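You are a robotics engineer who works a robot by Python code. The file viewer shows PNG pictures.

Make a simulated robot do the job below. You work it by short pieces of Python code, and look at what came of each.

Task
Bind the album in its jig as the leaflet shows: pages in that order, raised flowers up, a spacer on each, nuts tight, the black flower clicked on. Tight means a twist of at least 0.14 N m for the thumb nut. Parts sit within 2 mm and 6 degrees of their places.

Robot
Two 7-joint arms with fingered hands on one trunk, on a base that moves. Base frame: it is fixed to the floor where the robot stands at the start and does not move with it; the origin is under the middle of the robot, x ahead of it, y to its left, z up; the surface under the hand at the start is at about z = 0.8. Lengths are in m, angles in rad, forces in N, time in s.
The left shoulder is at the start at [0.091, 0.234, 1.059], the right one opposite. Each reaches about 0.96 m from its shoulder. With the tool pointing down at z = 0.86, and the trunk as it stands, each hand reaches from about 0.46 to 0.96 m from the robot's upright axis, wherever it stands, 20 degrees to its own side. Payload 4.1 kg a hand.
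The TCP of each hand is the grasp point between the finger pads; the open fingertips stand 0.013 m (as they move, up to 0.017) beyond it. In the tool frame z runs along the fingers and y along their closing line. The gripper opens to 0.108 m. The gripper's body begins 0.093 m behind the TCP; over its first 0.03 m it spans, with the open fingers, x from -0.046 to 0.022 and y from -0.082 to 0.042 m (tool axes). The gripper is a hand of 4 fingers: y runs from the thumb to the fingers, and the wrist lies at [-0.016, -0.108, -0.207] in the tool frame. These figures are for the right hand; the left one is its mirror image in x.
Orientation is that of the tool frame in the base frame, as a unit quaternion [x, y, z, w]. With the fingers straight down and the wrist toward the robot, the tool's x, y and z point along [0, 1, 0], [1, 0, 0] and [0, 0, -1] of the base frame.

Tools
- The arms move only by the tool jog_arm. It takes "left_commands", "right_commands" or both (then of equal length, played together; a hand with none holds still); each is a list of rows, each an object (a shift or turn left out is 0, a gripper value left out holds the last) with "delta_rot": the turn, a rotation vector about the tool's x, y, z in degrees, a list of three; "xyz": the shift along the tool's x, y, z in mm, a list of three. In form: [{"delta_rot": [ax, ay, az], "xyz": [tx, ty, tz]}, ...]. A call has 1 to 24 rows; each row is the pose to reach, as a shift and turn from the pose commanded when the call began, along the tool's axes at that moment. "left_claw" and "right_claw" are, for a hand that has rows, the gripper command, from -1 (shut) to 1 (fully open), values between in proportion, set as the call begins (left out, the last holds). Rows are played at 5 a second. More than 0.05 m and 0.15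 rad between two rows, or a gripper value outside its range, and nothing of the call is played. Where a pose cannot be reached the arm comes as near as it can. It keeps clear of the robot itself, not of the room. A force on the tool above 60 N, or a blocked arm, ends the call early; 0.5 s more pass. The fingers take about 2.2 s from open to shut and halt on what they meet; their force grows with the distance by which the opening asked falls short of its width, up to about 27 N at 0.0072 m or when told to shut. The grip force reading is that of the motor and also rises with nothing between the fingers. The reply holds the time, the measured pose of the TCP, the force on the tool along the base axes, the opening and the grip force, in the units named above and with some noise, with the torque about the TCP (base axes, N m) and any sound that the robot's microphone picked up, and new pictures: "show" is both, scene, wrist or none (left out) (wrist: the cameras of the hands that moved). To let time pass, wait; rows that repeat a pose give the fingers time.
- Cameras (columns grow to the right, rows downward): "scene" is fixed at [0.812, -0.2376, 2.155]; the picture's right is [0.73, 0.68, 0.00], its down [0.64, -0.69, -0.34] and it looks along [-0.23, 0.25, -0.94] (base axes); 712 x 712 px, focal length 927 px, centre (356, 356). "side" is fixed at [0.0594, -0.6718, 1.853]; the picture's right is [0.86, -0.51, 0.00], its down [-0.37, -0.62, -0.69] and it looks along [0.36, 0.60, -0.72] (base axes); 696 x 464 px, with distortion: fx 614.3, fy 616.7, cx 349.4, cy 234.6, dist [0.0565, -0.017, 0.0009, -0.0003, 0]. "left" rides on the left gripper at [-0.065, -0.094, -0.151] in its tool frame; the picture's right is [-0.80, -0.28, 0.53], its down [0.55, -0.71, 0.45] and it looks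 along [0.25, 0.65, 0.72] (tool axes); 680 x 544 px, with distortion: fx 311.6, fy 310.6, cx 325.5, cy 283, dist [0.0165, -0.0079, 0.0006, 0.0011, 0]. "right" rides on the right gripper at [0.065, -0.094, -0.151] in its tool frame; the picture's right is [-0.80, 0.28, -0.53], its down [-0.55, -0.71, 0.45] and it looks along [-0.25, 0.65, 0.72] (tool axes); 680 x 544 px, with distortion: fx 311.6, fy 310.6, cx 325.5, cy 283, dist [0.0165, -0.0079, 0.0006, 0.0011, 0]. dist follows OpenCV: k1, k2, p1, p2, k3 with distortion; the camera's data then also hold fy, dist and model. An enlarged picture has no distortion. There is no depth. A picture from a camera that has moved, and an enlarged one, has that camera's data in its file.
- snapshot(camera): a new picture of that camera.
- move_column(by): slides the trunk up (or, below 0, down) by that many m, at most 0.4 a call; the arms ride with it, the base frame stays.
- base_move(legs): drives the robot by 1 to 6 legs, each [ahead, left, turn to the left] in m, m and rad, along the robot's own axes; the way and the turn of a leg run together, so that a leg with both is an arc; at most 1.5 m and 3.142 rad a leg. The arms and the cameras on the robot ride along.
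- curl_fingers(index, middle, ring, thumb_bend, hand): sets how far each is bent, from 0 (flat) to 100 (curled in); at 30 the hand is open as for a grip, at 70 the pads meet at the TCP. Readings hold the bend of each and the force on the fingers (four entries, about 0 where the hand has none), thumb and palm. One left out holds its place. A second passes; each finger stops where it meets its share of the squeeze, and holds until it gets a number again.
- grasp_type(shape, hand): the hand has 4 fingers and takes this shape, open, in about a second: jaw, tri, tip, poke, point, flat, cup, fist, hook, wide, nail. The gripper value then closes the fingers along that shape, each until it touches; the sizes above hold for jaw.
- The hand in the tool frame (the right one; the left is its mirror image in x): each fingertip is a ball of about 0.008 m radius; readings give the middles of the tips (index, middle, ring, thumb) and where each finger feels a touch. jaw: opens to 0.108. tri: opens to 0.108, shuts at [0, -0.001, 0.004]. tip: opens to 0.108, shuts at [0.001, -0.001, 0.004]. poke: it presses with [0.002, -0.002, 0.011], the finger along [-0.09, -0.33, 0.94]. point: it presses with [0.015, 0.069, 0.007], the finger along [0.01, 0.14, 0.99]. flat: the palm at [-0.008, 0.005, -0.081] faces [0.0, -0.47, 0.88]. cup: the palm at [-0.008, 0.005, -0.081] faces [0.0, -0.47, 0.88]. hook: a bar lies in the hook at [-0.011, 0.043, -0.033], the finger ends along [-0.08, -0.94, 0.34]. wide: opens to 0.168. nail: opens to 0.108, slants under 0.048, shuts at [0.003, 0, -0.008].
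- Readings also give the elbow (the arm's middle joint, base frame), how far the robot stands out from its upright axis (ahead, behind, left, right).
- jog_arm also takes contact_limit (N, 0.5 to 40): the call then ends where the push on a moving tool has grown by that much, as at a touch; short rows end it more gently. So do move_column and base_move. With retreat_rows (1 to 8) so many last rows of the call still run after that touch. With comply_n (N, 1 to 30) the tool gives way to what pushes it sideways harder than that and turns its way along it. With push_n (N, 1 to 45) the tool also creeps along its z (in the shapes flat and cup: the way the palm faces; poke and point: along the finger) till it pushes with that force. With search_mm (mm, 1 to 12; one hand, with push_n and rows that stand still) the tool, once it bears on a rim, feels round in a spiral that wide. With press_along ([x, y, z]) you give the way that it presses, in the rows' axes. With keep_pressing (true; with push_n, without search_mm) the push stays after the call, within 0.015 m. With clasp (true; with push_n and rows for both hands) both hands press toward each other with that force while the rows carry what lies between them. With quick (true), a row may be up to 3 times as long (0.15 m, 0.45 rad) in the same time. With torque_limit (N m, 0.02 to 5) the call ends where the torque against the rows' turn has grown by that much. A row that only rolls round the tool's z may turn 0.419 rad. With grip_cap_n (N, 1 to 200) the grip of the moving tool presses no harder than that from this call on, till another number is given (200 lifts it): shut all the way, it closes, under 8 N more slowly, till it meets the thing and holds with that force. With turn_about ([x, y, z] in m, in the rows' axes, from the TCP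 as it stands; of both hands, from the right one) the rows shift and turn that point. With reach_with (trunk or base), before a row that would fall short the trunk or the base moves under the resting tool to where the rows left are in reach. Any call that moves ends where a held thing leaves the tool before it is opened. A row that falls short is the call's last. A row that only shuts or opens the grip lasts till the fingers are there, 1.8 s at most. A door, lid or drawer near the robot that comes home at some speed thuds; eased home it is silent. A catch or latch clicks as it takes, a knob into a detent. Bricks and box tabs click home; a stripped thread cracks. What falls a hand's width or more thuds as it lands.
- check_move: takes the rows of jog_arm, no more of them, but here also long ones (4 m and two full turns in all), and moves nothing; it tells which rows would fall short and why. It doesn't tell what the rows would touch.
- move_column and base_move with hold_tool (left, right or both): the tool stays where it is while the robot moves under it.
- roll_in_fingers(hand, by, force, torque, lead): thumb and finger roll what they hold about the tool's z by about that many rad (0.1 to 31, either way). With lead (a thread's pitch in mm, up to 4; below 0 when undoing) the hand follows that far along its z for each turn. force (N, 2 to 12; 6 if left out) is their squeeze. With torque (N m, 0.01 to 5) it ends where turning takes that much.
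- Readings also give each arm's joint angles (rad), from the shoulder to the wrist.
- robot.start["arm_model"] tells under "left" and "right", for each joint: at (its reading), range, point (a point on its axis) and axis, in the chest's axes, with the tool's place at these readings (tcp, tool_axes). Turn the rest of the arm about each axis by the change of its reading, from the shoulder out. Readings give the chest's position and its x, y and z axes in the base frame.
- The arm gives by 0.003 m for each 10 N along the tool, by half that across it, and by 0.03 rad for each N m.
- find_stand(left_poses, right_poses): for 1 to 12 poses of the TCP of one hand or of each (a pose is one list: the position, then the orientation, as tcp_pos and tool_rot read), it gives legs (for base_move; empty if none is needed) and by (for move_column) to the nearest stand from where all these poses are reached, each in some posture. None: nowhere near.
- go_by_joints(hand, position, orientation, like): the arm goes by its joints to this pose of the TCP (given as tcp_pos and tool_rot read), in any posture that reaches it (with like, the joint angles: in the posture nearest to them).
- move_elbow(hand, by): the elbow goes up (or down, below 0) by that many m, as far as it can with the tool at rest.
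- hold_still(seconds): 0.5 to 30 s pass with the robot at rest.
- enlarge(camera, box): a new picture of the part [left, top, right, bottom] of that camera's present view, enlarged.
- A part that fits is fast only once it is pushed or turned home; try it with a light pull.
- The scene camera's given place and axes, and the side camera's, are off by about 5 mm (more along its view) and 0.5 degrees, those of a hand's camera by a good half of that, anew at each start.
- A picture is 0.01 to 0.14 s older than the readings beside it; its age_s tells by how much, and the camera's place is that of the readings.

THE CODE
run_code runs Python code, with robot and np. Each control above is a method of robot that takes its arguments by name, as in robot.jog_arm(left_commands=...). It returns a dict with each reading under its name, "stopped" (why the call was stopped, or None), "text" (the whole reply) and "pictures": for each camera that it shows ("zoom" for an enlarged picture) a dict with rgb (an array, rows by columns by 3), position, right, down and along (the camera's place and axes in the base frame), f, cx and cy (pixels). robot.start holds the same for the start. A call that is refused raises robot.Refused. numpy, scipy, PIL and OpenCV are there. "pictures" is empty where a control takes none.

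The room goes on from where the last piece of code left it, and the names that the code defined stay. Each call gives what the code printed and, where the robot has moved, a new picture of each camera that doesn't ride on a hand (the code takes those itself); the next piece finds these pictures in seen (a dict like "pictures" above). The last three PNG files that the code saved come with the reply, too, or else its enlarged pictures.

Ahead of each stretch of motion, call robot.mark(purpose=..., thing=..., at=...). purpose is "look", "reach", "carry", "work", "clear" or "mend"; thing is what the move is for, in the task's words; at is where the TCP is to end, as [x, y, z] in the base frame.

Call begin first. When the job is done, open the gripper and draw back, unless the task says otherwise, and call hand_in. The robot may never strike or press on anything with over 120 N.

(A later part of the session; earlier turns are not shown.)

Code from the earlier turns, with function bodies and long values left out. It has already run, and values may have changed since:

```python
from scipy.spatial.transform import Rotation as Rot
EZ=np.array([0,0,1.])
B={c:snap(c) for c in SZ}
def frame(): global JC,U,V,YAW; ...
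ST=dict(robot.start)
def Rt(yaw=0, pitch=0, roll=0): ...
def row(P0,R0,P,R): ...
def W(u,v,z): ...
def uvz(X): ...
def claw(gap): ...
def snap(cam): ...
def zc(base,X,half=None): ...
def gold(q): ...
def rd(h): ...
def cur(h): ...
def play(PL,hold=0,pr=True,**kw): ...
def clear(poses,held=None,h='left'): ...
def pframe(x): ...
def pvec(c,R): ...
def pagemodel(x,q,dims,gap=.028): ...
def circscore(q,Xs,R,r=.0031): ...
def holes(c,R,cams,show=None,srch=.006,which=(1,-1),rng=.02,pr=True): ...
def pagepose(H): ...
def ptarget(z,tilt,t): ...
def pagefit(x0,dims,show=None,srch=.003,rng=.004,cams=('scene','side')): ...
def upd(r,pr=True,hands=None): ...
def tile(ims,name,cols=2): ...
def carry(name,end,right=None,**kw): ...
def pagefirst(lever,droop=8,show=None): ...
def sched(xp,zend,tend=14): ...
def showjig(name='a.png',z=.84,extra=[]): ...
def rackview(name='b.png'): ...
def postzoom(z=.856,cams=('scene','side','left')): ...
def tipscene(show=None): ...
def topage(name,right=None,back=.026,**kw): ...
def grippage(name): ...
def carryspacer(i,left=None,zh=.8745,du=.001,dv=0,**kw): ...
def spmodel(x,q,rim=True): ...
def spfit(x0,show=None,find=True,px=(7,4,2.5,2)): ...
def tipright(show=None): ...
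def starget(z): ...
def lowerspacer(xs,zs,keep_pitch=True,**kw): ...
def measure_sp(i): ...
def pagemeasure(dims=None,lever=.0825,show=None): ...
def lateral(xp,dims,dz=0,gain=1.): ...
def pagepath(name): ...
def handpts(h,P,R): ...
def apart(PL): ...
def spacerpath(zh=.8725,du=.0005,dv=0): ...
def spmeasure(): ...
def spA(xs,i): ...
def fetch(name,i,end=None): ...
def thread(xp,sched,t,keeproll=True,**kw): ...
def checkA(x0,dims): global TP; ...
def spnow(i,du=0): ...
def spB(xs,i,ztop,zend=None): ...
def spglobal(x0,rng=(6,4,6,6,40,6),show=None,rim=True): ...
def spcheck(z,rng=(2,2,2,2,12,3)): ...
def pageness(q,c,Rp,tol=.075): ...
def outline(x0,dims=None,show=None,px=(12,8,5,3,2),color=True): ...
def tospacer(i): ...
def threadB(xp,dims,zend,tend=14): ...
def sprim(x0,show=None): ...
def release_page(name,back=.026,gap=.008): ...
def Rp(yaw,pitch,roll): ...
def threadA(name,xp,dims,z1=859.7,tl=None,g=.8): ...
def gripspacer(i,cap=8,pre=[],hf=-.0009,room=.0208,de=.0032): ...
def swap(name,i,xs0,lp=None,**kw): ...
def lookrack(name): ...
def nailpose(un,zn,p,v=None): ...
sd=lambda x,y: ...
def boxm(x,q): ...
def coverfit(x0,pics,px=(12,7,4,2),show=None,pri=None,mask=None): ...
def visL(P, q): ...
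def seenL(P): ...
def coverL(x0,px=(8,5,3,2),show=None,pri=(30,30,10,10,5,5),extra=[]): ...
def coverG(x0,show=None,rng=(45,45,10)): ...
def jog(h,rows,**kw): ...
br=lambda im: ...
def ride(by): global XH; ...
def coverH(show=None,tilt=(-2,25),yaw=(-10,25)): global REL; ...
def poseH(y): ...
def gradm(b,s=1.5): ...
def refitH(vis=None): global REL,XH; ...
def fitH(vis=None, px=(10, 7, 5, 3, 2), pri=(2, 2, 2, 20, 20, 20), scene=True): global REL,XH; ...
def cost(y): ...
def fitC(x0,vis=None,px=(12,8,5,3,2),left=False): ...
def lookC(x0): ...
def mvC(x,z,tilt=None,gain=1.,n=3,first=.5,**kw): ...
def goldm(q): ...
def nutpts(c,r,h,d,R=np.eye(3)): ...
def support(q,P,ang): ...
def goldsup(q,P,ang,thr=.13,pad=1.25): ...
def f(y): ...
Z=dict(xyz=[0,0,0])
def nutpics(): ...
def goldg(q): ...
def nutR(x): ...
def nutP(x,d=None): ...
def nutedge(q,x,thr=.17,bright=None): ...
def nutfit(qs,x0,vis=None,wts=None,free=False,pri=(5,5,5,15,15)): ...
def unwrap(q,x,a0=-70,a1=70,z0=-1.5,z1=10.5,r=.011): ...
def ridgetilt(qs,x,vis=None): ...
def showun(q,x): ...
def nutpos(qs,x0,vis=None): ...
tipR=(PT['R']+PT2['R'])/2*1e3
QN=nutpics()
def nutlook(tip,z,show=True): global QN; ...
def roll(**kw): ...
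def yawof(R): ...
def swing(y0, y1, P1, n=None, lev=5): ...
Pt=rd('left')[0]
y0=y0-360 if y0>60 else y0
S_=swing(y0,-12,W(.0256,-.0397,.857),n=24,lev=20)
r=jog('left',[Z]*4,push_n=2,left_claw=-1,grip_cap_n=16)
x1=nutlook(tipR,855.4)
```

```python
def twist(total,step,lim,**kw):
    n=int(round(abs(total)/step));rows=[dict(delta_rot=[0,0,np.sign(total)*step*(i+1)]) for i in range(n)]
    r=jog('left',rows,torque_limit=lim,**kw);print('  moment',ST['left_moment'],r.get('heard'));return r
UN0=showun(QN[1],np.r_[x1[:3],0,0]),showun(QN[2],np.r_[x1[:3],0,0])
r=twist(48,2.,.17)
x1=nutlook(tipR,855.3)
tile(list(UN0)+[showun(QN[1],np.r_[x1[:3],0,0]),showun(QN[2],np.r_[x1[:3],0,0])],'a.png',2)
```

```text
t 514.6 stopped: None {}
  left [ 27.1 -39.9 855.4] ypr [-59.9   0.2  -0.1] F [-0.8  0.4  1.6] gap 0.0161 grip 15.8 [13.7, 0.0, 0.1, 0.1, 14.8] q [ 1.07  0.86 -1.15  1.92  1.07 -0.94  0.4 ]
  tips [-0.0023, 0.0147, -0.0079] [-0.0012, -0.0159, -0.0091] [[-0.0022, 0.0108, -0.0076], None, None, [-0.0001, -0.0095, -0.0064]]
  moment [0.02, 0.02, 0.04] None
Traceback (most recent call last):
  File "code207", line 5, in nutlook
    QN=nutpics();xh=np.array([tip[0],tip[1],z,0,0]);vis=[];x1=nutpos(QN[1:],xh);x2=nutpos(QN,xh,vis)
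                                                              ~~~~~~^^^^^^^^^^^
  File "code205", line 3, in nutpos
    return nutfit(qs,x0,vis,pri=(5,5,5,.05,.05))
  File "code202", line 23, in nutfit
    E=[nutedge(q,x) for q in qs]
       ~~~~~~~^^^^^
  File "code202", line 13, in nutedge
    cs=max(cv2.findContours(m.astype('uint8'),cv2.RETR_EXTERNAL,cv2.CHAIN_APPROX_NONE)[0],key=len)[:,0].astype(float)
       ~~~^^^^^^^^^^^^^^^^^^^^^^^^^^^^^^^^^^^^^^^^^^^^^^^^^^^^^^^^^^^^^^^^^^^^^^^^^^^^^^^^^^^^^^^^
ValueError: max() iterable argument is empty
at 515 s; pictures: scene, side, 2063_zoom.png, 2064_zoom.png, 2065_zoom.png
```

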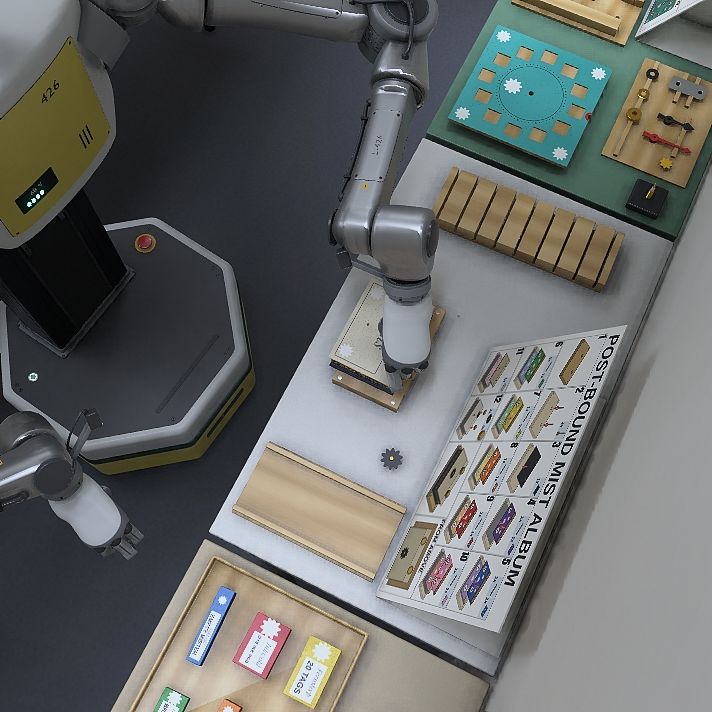

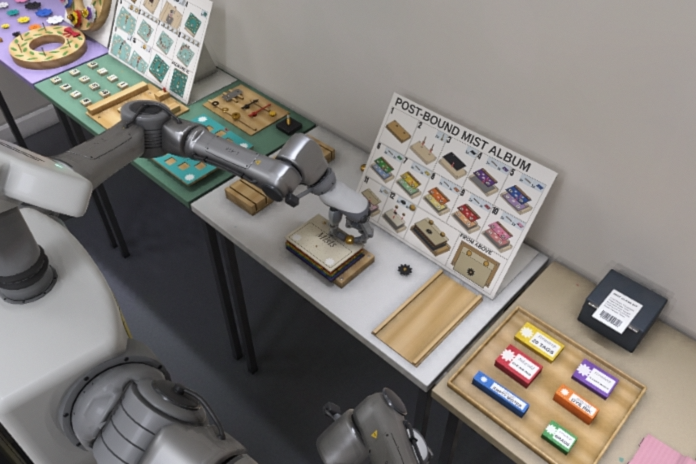

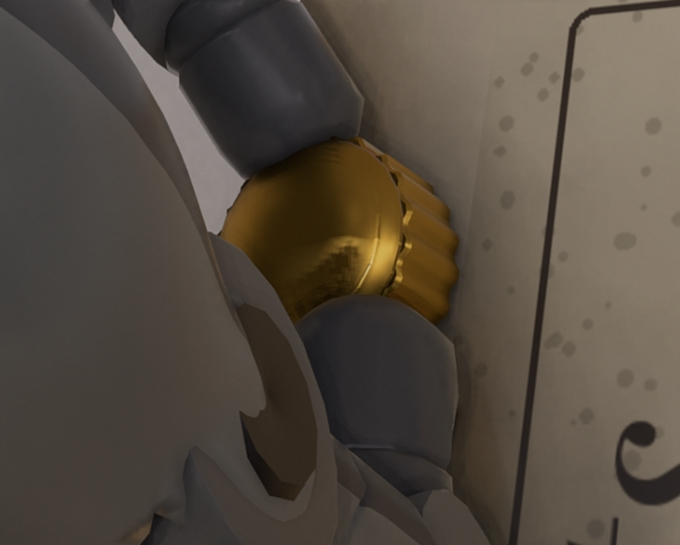

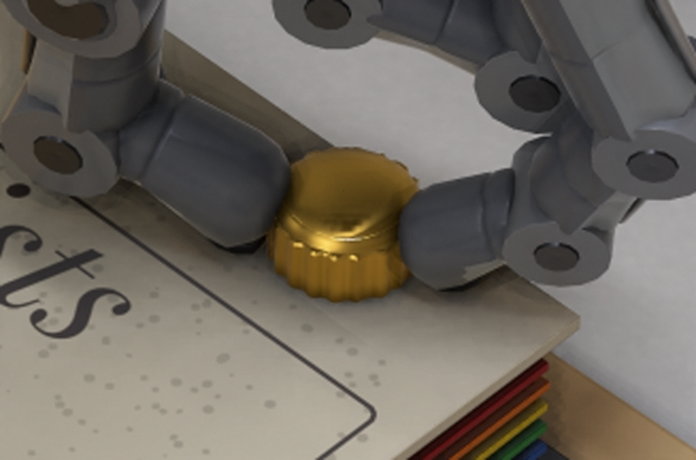

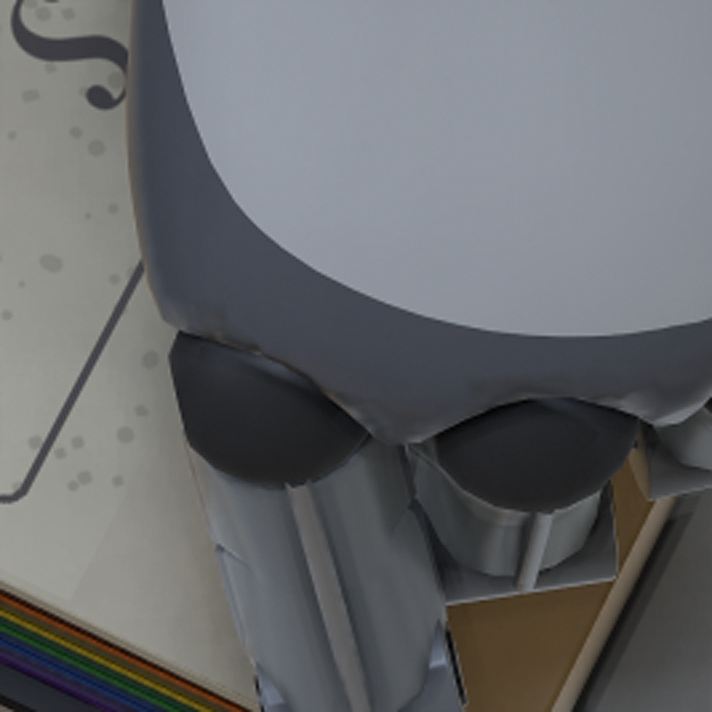

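```python
def leftnut():
    B['left']=snap('left');Pt,Rr=rd('left');p=robot.enlarge(camera='left',box=[290,300,400,388])['pictures']['zoom'];return p['rgb']
L0_=leftnut()
r=twist(120,5.,.16);L1_=leftnut();tile([L0_,L1_],'a.png',2)
```

```text
t 523.1 stopped: None {}
  left [ 25.9 -40.7 855.7] ypr [179.9   0.1   0.1] F [ 1.1 -2.8  5.8] gap 0.017 grip 15.8 [13.6, 0.0, 0.0, 0.1, 14.7] q [ 1.41  0.41 -1.22  1.    2.   -1.88 -2.09]
  tips [-0.0023, 0.0147, -0.0079] [-0.0006, -0.0166, -0.0096] [[-0.0015, 0.0112, -0.0078], None, None, [-0.0001, -0.0103, -0.006]]
  moment [0.04, 0.08, 0.12] None
at 523 s; pictures: scene, side, a.png
```

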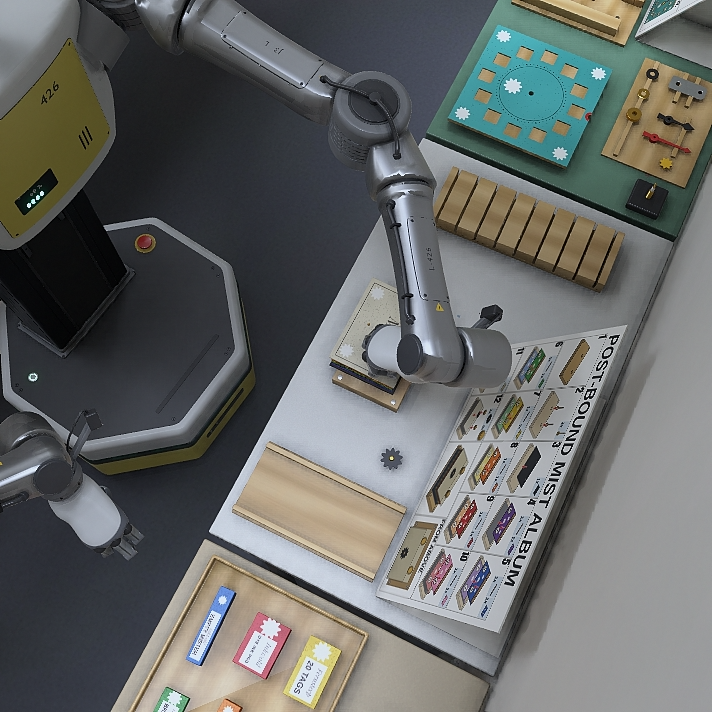

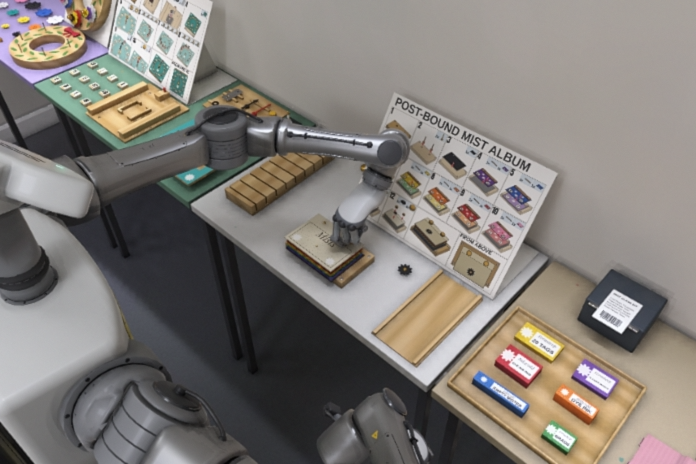

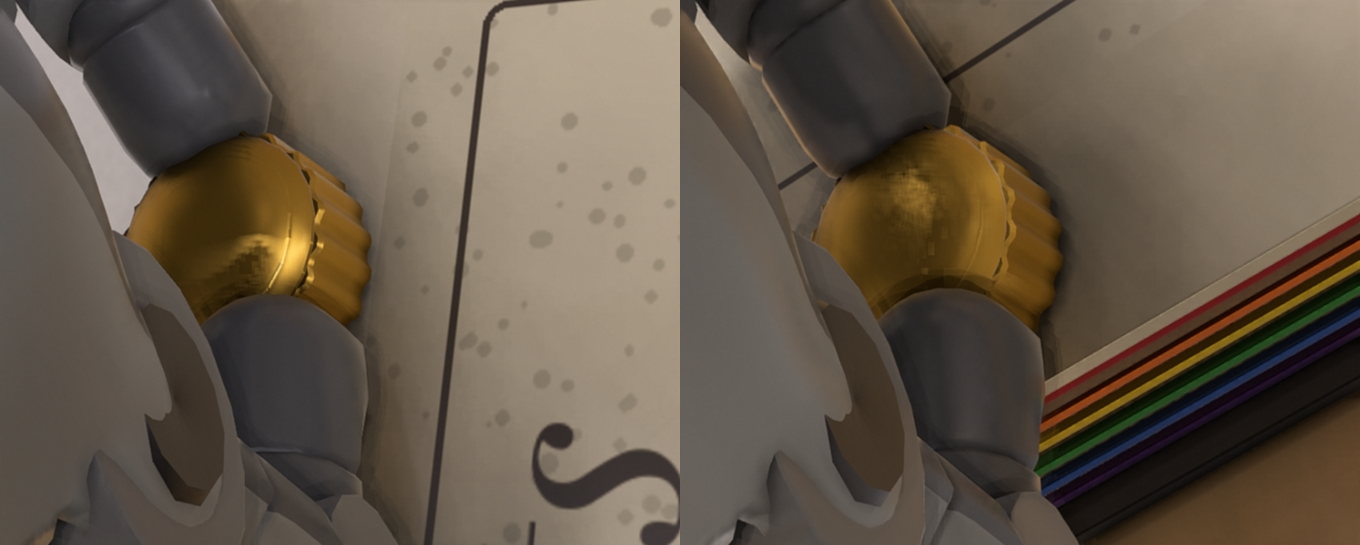

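```python
rows=[dict(delta_rot=[0,0,2.5*(i+1)],xyz=[0,0,-min(1.2,.4*(i+1))]) for i in range(18)]
c=robot.check_move(left_commands=rows);print(c['text'][:200]);assert 'every row is in reach' in c['text']
r=jog('left',rows,torque_limit=.09);print(ST['left_moment'],r.get('heard'))
L2_=leftnut();tile([L1_,L2_],'a.png',2)
```

```text
every row is in reach
left fingertips at the last pose, as now bent (base frame): [[0.534, 0.153, 0.863], [0.544, 0.135, 0.918], [0.537, 0.118, 0.926], [0.561, 0.137, 0.865]]
t 527.1 stopped: None {}
  left [ 25.  -41.5 855.5] ypr [134.8   0.1   0.2] F [-2.  -4.   6.5] gap 0.0153 grip 15.9 [14.6, 0.1, 0.0, 0.0, 15.8] q [ 1.55  0.34 -1.55  1.08  1.94 -1.92 -2.76]
  tips [-0.0026, 0.0163, -0.0069] [-0.0009, -0.0149, -0.0088] [[-0.0029, 0.0128, -0.0069], None, None, [0.0002, -0.0103, -0.004]]
[0.02, -0.11, 0.1] None
at 527 s; pictures: scene, side, a.png
```

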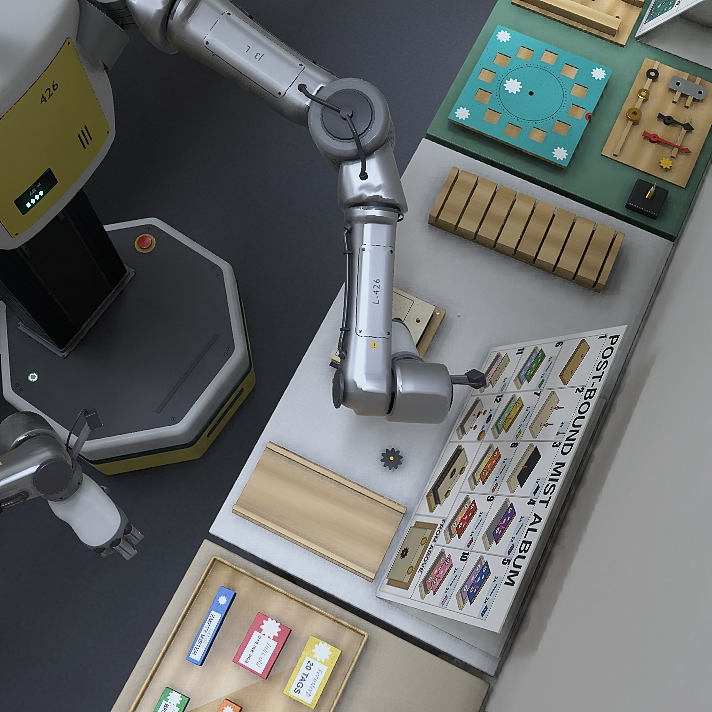

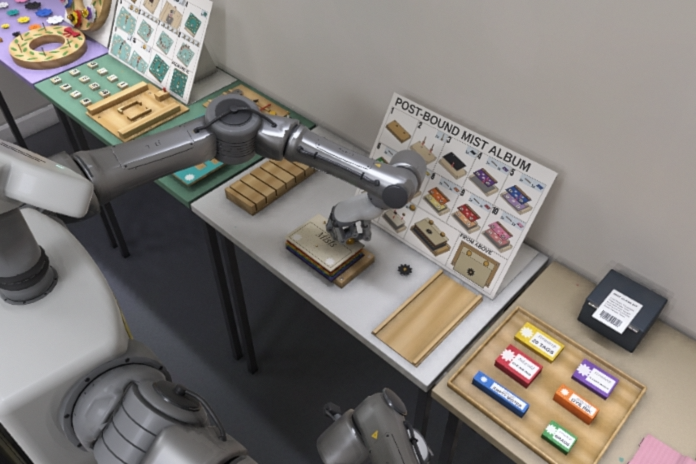

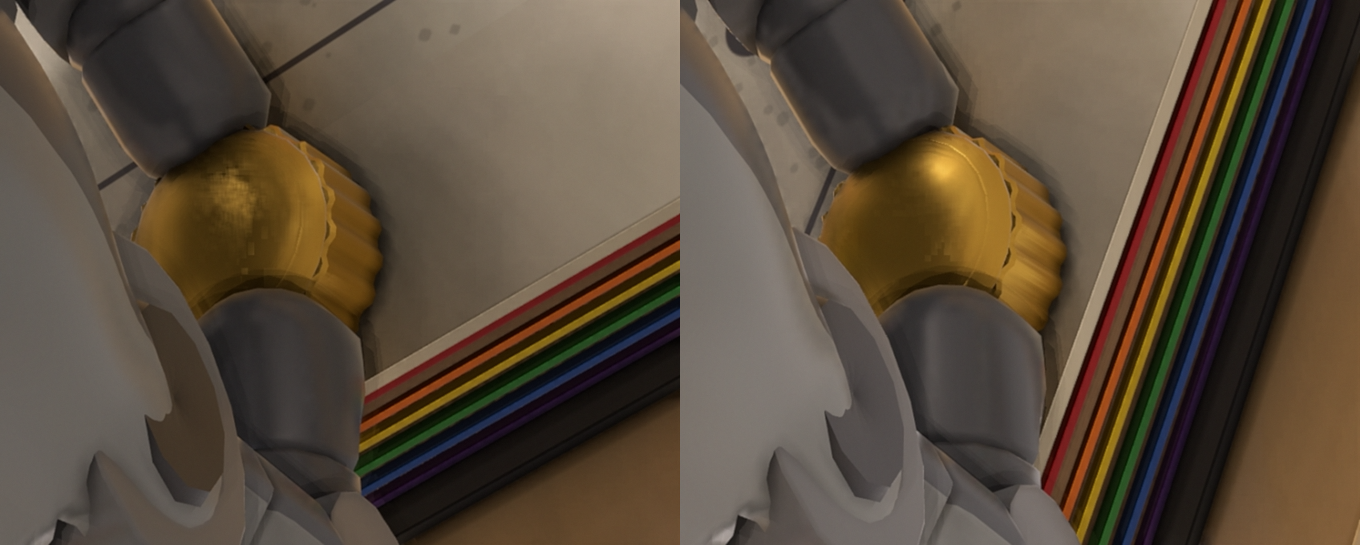

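```python
def back(tgt,y1,gap=.030,step=15.):
    # open, ease up and centre in the first rows, then roll straight back about the tool's axis
    P0,R0=cur('left');y0=yawof(R0);y0=y0-360 if y0>60 else y0
    ys=[y0,y0,y0+3,y0+10];n=int(np.ceil((y1-12-ys[-1])/step));ys+=list(np.linspace(ys[-1],y1-12,n+1)[1:])+[y1-4,y1]
    D=Rot.from_matrix(Rt(y0).T@R0).as_rotvec();rows=[]
    for i,y in enumerate(ys):
        f=min(1,(i+1)/4);Pw=P0+(tgt-P0)*f
        rows.append((Pw,R0@Rot.from_rotvec([0,0,-np.radians(y-y0)]).as_matrix()))
    assert len(rows)<=24,len(rows)
    r=play({'left':rows},left_claw=claw(gap));print('  ',ST.get('left_touch'),ST['left_fingertips'][0],ST['left_fingertips'][3]);return r
r=back(W(.0257,-.0402,.857),-5)
x1=nutlook(tipR,855.2)
```

```text
t 533.4 stopped: None {}
  left [ 26.2 -40.  856.1] ypr [-5.2  0.  -0.4] F [-0.4  0.3 -0.4] gap 0.031 grip 0.1 [0.0, 0.1, 0.0, 0.1, 0.0] q [ 1.3   0.8  -1.51  2.    0.68 -1.33  1.71]
   None [-0.0012, 0.0236, -0.0081] [-0.0001, -0.024, -0.0091]
  nut [ 25.62 -40.11 854.98   0.01  -0.  ] [11.04  8.6   1.5 ] 0.072
  nut [ 25.61 -40.11 855.23   0.     0.  ] [11.15  8.01  1.5 ] 0.115
at 533 s; pictures: scene, side, b.png
```

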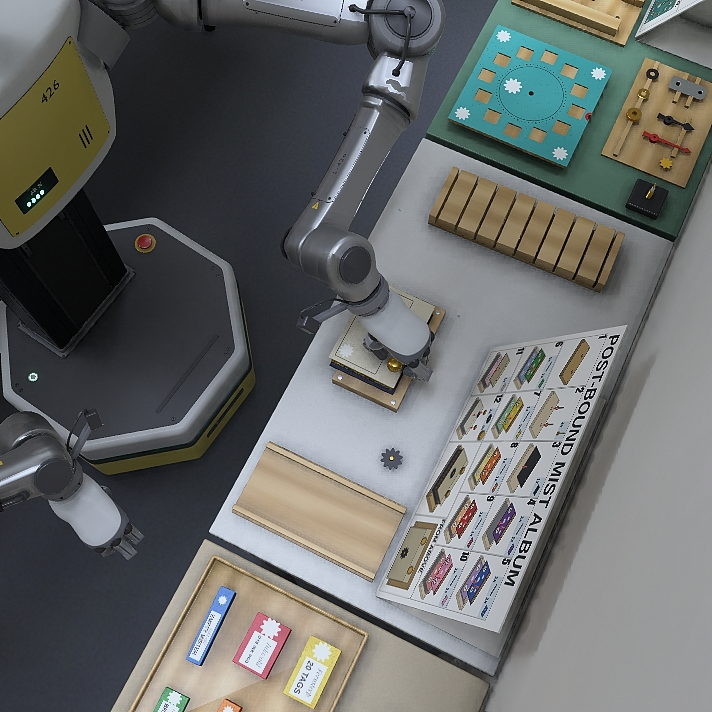

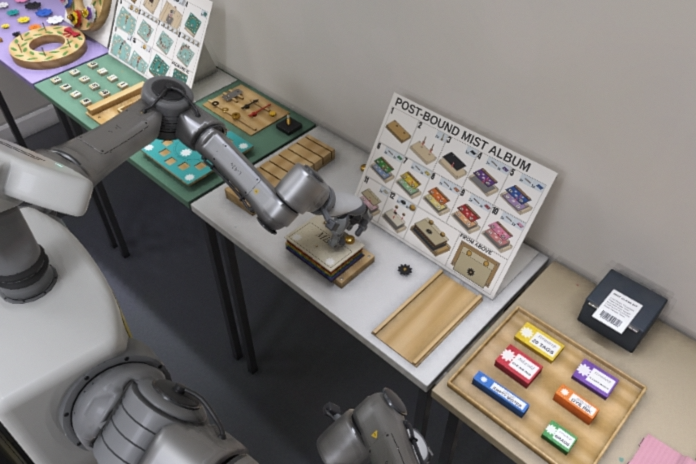

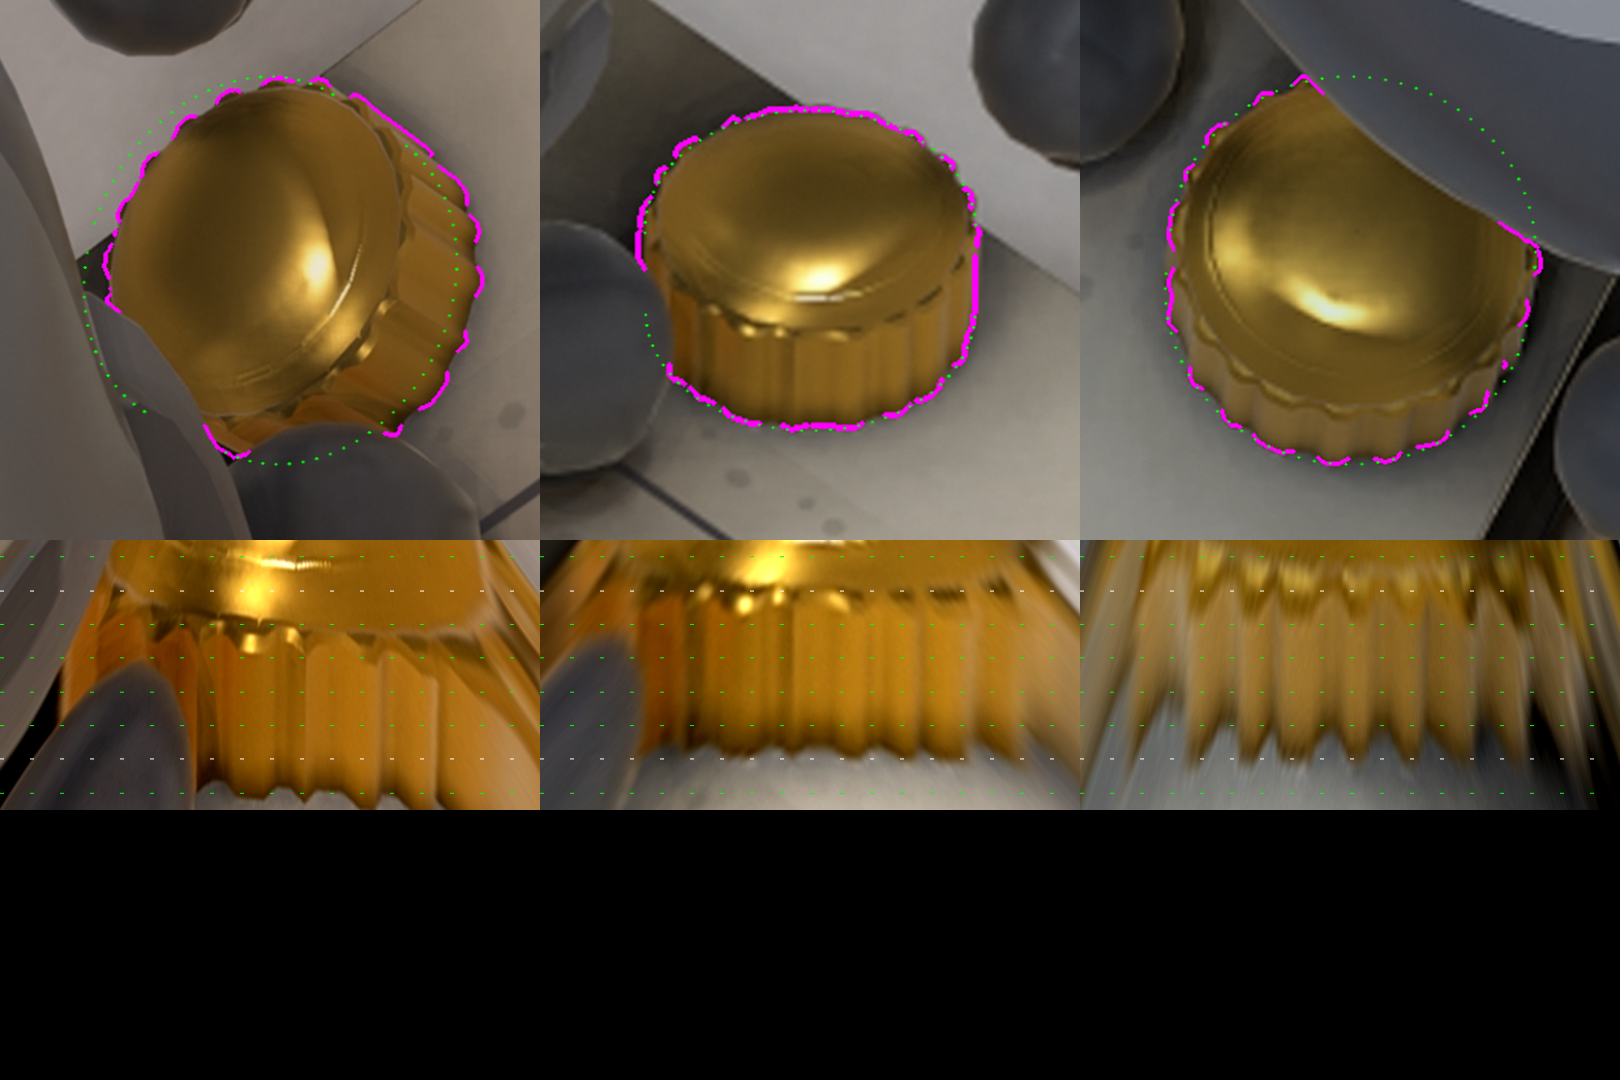

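```python
r=jog('left',[Z]*2,push_n=1.5)
r=jog('left',[Z]*3,push_n=1.5,left_claw=-1,grip_cap_n=16);print(ST['left_moment']);M0=ST['left_moment'][2]
L0_=leftnut()
r=twist(120,5.,.19-max(M0,0),push_n=1);L1_=leftnut();tile([L0_,L1_],'a.png',2)
```

```text
t 534.2 stopped: None {'left_mean force': [0.14, 0.23, 0.21]}
  left [ 26.9 -39.8 854.7] ypr [-5.  -0.  -0.3] F [-0.9 -0.6 -0.1] gap 0.031 grip 0.1 [0.0, 0.0, 0.0, 0.1, 0.0] q [ 1.3   0.8  -1.52  2.    0.68 -1.34  1.72]
  tips [-0.0012, 0.0236, -0.0081] [-0.0001, -0.024, -0.0091] None
t 536.5 stopped: None {'left_mean force': [-0.82, 0.84, 1.82]}
  left [ 27.1 -39.6 854.3] ypr [-5.  -0.1 -0.2] F [-1.1  1.8  2.4] gap 0.0177 grip 16.5 [14.0, 0.0, 0.0, 0.0, 15.0] q [ 1.3   0.79 -1.51  2.    0.68 -1.34  1.72]
  tips [-0.0031, 0.0155, -0.0078] [-0.0011, -0.0176, -0.0089] [[-0.0035, 0.0102, -0.0077], None, None, [0.0003, -0.0107, -0.0062]]
[0.01, 0.04, 0.02]
t 541.7 stopped: None {}
  left [ 25.6 -39.6 856.9] ypr [-125.2    0.5    0.2] F [-3.5  1.9  3.7] gap 0.0159 grip 15.9 [14.0, 0.0, 0.0, 0.1, 14.9] q [ 1.35  0.72 -1.28  1.39  2.13 -1.23 -1.26]
  tips [-0.0028, 0.0151, -0.0067] [-0.0013, -0.0158, -0.0098] [[-0.0012, 0.0112, -0.0061], None, None, [0.0, -0.0111, -0.0058]]
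  moment [0.02, 0.02, 0.11] None
at 542 s; pictures: scene, side, a.png
```

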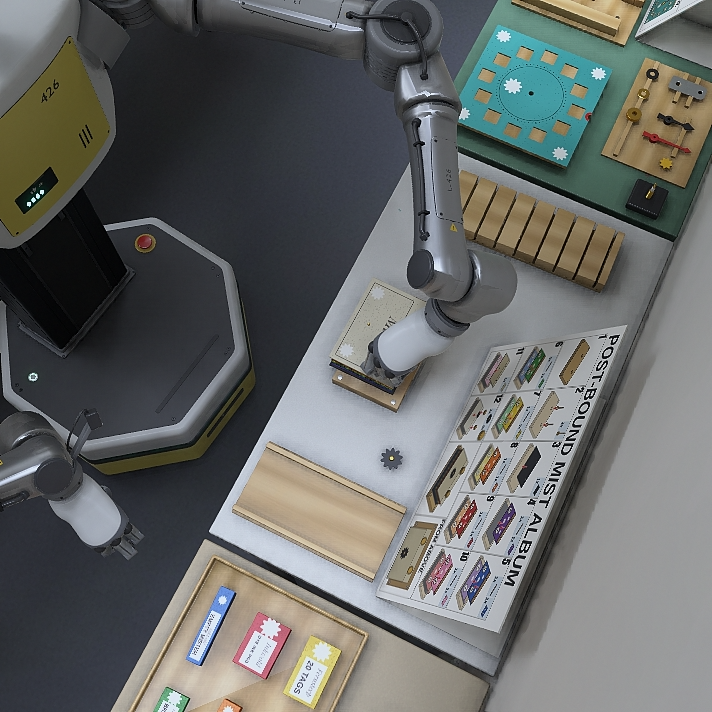

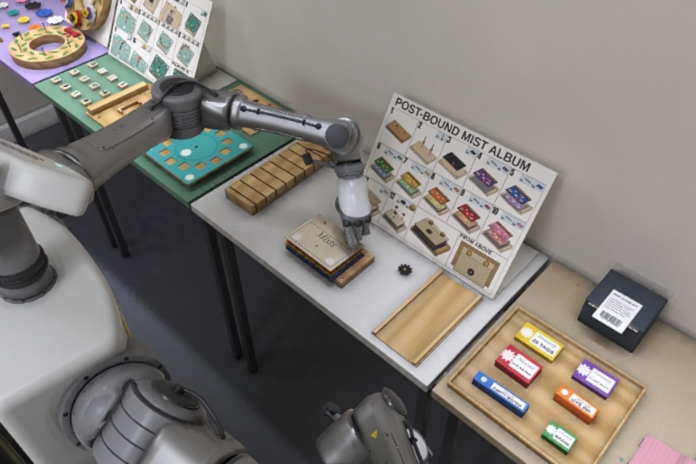

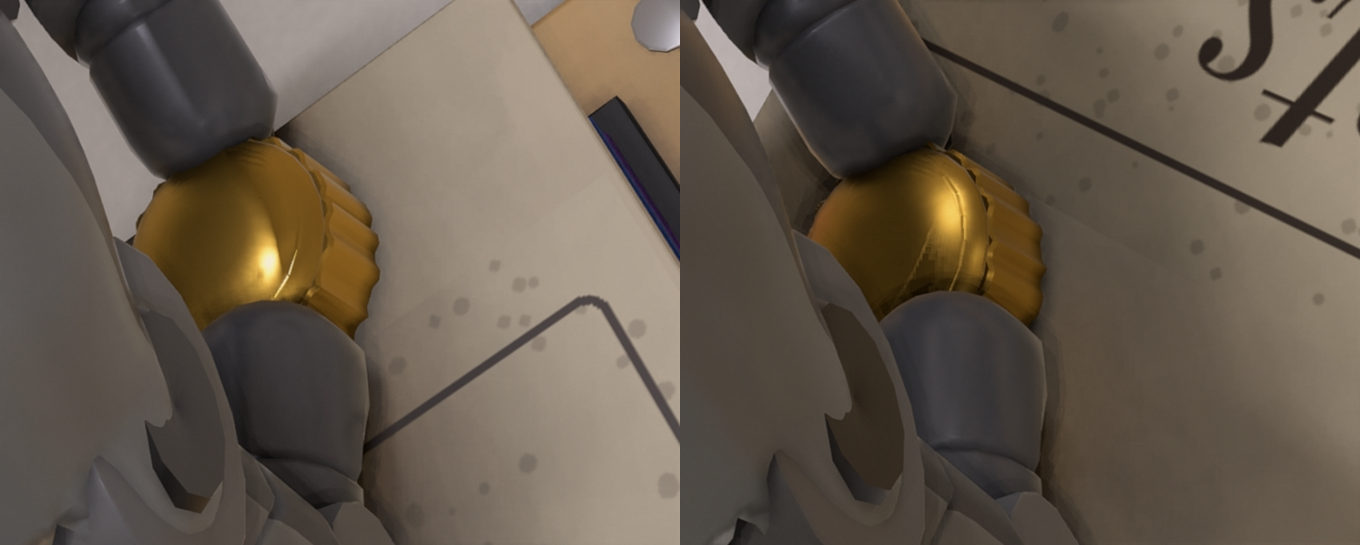

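```python
r=twist(80,4.,.10,push_n=1);L2_=leftnut();tile([L1_,L2_],'a.png',2)
```

```text
t 546.0 stopped: None {}
  left [ 27.6 -38.  857.4] ypr [155.2  -0.    0.5] F [1.4 1.8 0.9] gap 0.0152 grip 16.2 [13.5, 0.0, 0.0, 0.0, 13.9] q [ 1.44  0.35 -1.28  1.    1.88 -2.   -2.45]
  tips [-0.0028, 0.0151, -0.0067] [-0.0009, -0.016, -0.009] [[-0.0022, 0.0108, -0.0076], None, None, [0.0018, -0.0104, -0.0041]]
  moment [-0.03, -0.07, 0.14] None
at 546 s; pictures: scene, side, a.png
```

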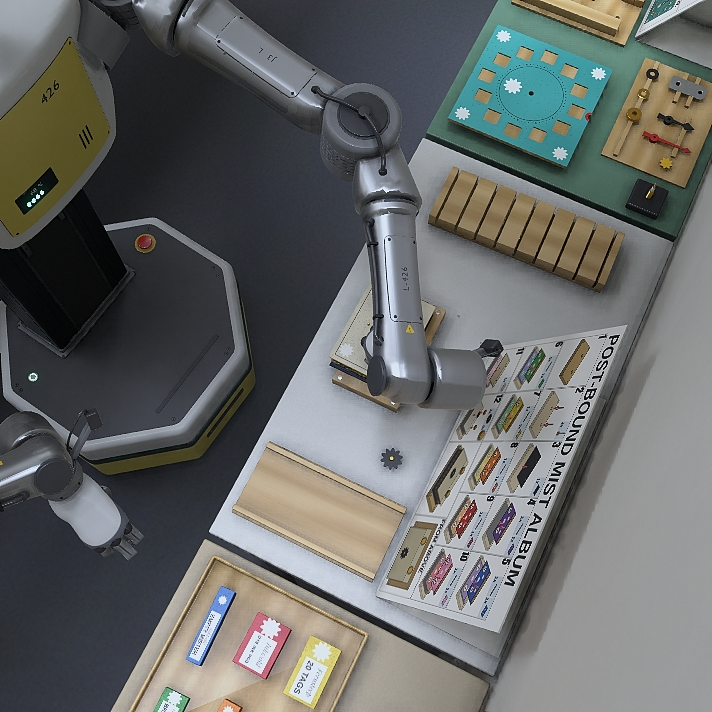

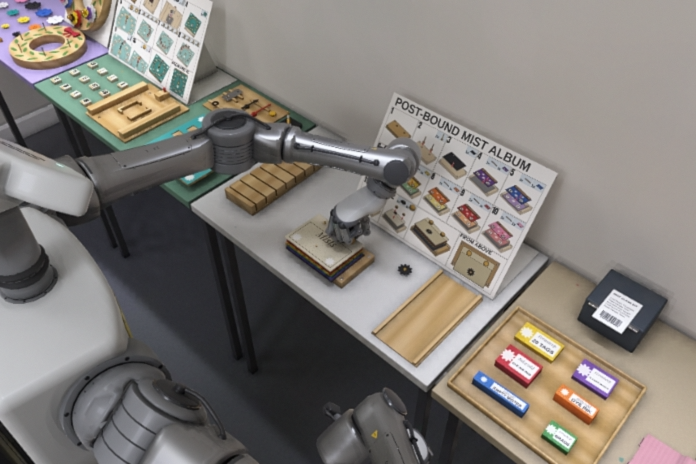

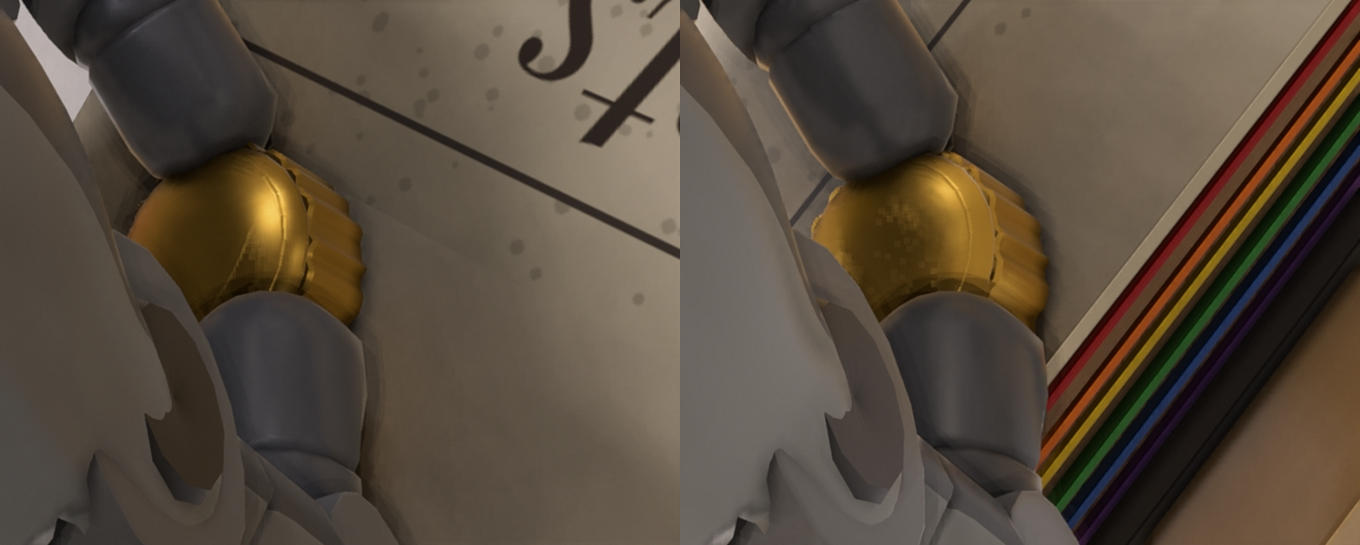

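```python
r=back(W(.0257,-.0402,.8565),-8)
x1=nutlook(tipR,854.6);XC=fitC(np.array([26.2,.5,855.,0,0,0]))
```

```text
t 550.8 stopped: None {}
  left [ 24.9 -41.1 855.5] ypr [-8.5 -0.1 -0.2] F [1.2 0.5 0. ] gap 0.0322 grip 0.1 [0.1, 0.1, 0.0, 0.1, 0.0] q [ 1.22  0.78 -1.42  2.    0.65 -1.35  1.6 ]
   None [-0.0015, 0.0237, -0.0081] [-0.0004, -0.0239, -0.0087]
  nut [ 25.31 -40.02 854.62   0.    -0.  ] [11.04  8.6   1.5 ] 0.085
  nut [ 25.27 -39.97 854.42   0.     0.  ] [11.03  8.6   1.5 ] 0.082
  cover [ 25.61   0.44 854.79  -0.76   1.64   0.41] 0.18
at 551 s; pictures: scene, side, b.png
```

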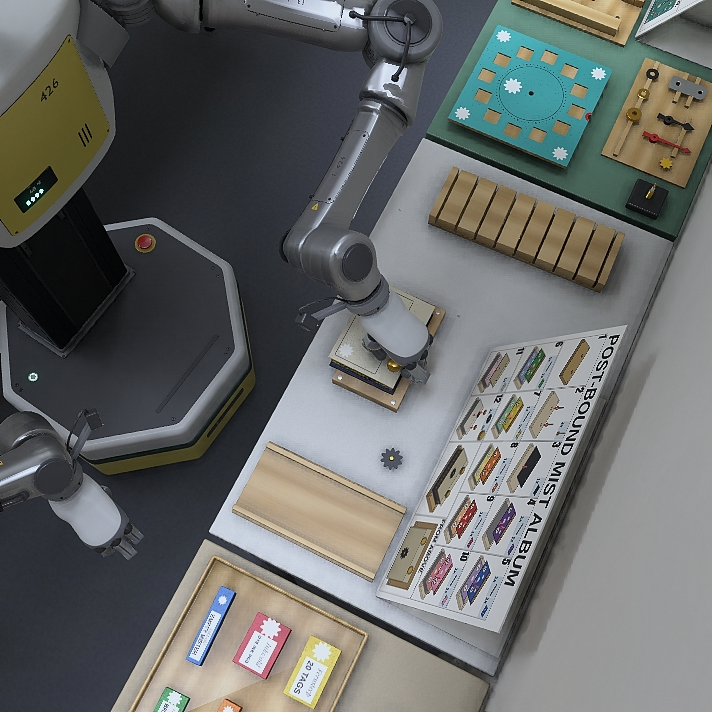

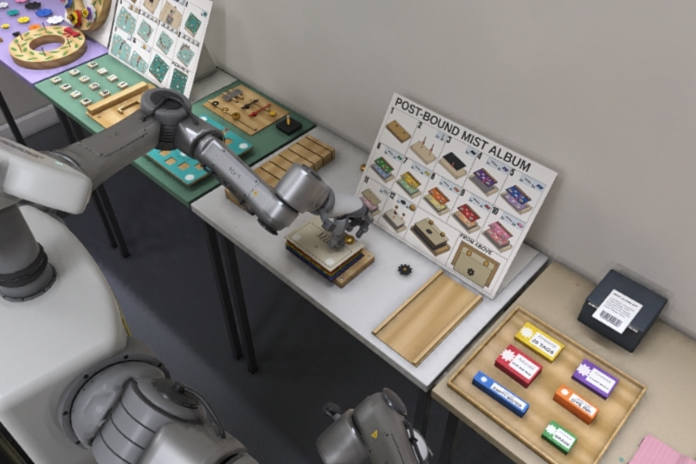

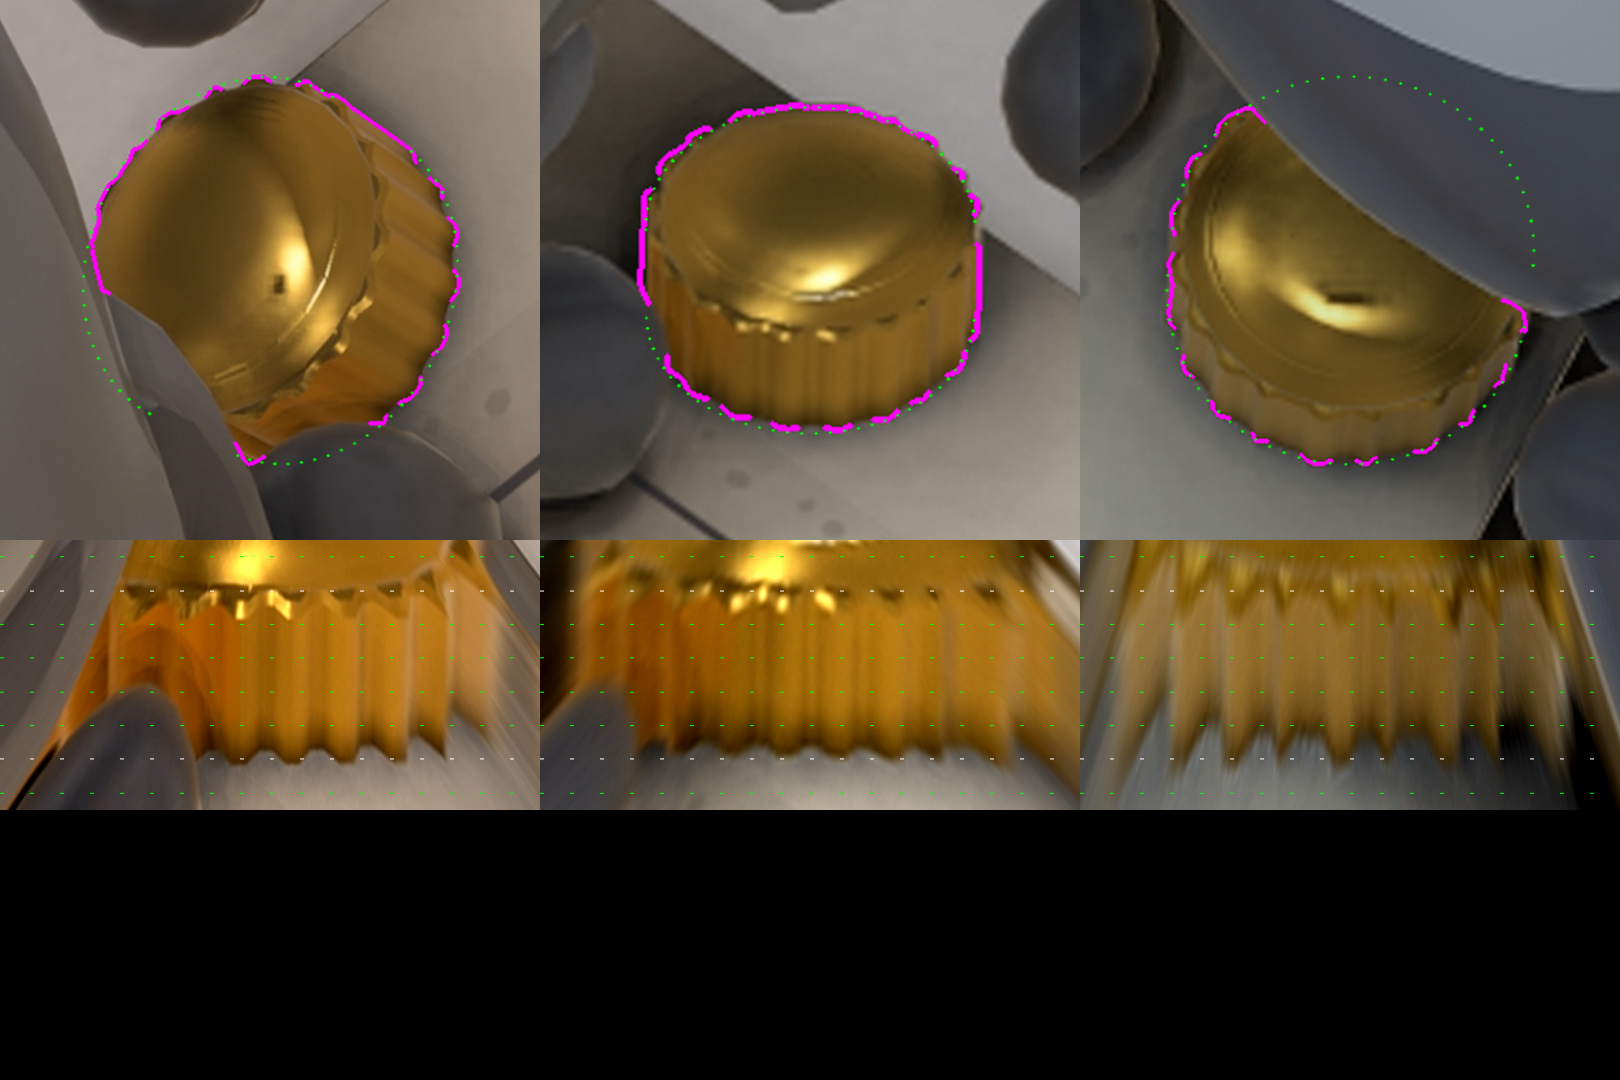

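```python
P0,R0_=cur('left');d=(R0_.T@(.5*U+1.3*V)).tolist()
r=jog('left',[dict(xyz=d)]*2,push_n=1.5)
r=jog('left',[Z]*3,push_n=1.5,left_claw=-1,grip_cap_n=21);print(ST['left_moment']);M0=ST['left_moment'][2]
L0_=leftnut()
r=twist(108,4.5,.21-max(M0,0),push_n=1);L1_=leftnut();tile([L0_,L1_],'a.png',2)
```

```text
t 551.5 stopped: None {}
  left [ 24.6 -41.3 856. ] ypr [-8.7 -0.  -0.2] F [-0.3  0.4 -0.1] gap 0.0322 grip 0.0 [0.0, 0.0, 0.1, 0.0, 0.1] q [ 1.21  0.78 -1.42  2.    0.64 -1.35  1.6 ]
  tips [-0.0015, 0.0237, -0.0081] [-0.0004, -0.0239, -0.0087] None
t 553.4 stopped: None {'left_mean force': [1.08, -0.26, 1.39]}
  left [ 25.  -40.5 854.1] ypr [-8.7 -0.2 -0.2] F [ 1.2 -0.1  4.2] gap 0.0158 grip 21.0 [19.7, 0.1, 0.0, 0.0, 19.3] q [ 1.22  0.78 -1.42  2.    0.64 -1.35  1.6 ]
  tips [-0.0017, 0.0153, -0.0082] [-0.0015, -0.017, -0.0093] [[-0.0003, 0.0107, -0.0064], None, None, [0.0015, -0.0115, -0.0054]]
[0.01, 0.1, -0.08]
t 558.6 stopped: stopped in row 16 (left hand): the torque grew by the amount asked; the commanded pose is now the measured one {'stopped in row 16 (left hand)': 'the torque grew by the amount asked; the commanded pose is now the measured one'}
  left [ 22.9 -40.6 855.7] ypr [-71.4   0.2  -0.3] F [-3.4 -0.2  2.5] gap 0.0145 grip 20.8 [16.9, 0.0, 0.0, 0.1, 19.1] q [ 1.37  0.93 -1.54  1.87  1.37 -0.61  0.2 ]
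  tips [-0.0015, 0.0147, -0.007] [-0.0015, -0.017, -0.0094] [[0.0014, 0.0114, -0.0019], None, None, [0.0028, -0.0105, -0.0015]]
  moment [-0.01, -0.05, 0.06] None
at 559 s; pictures: scene, side, a.png
```

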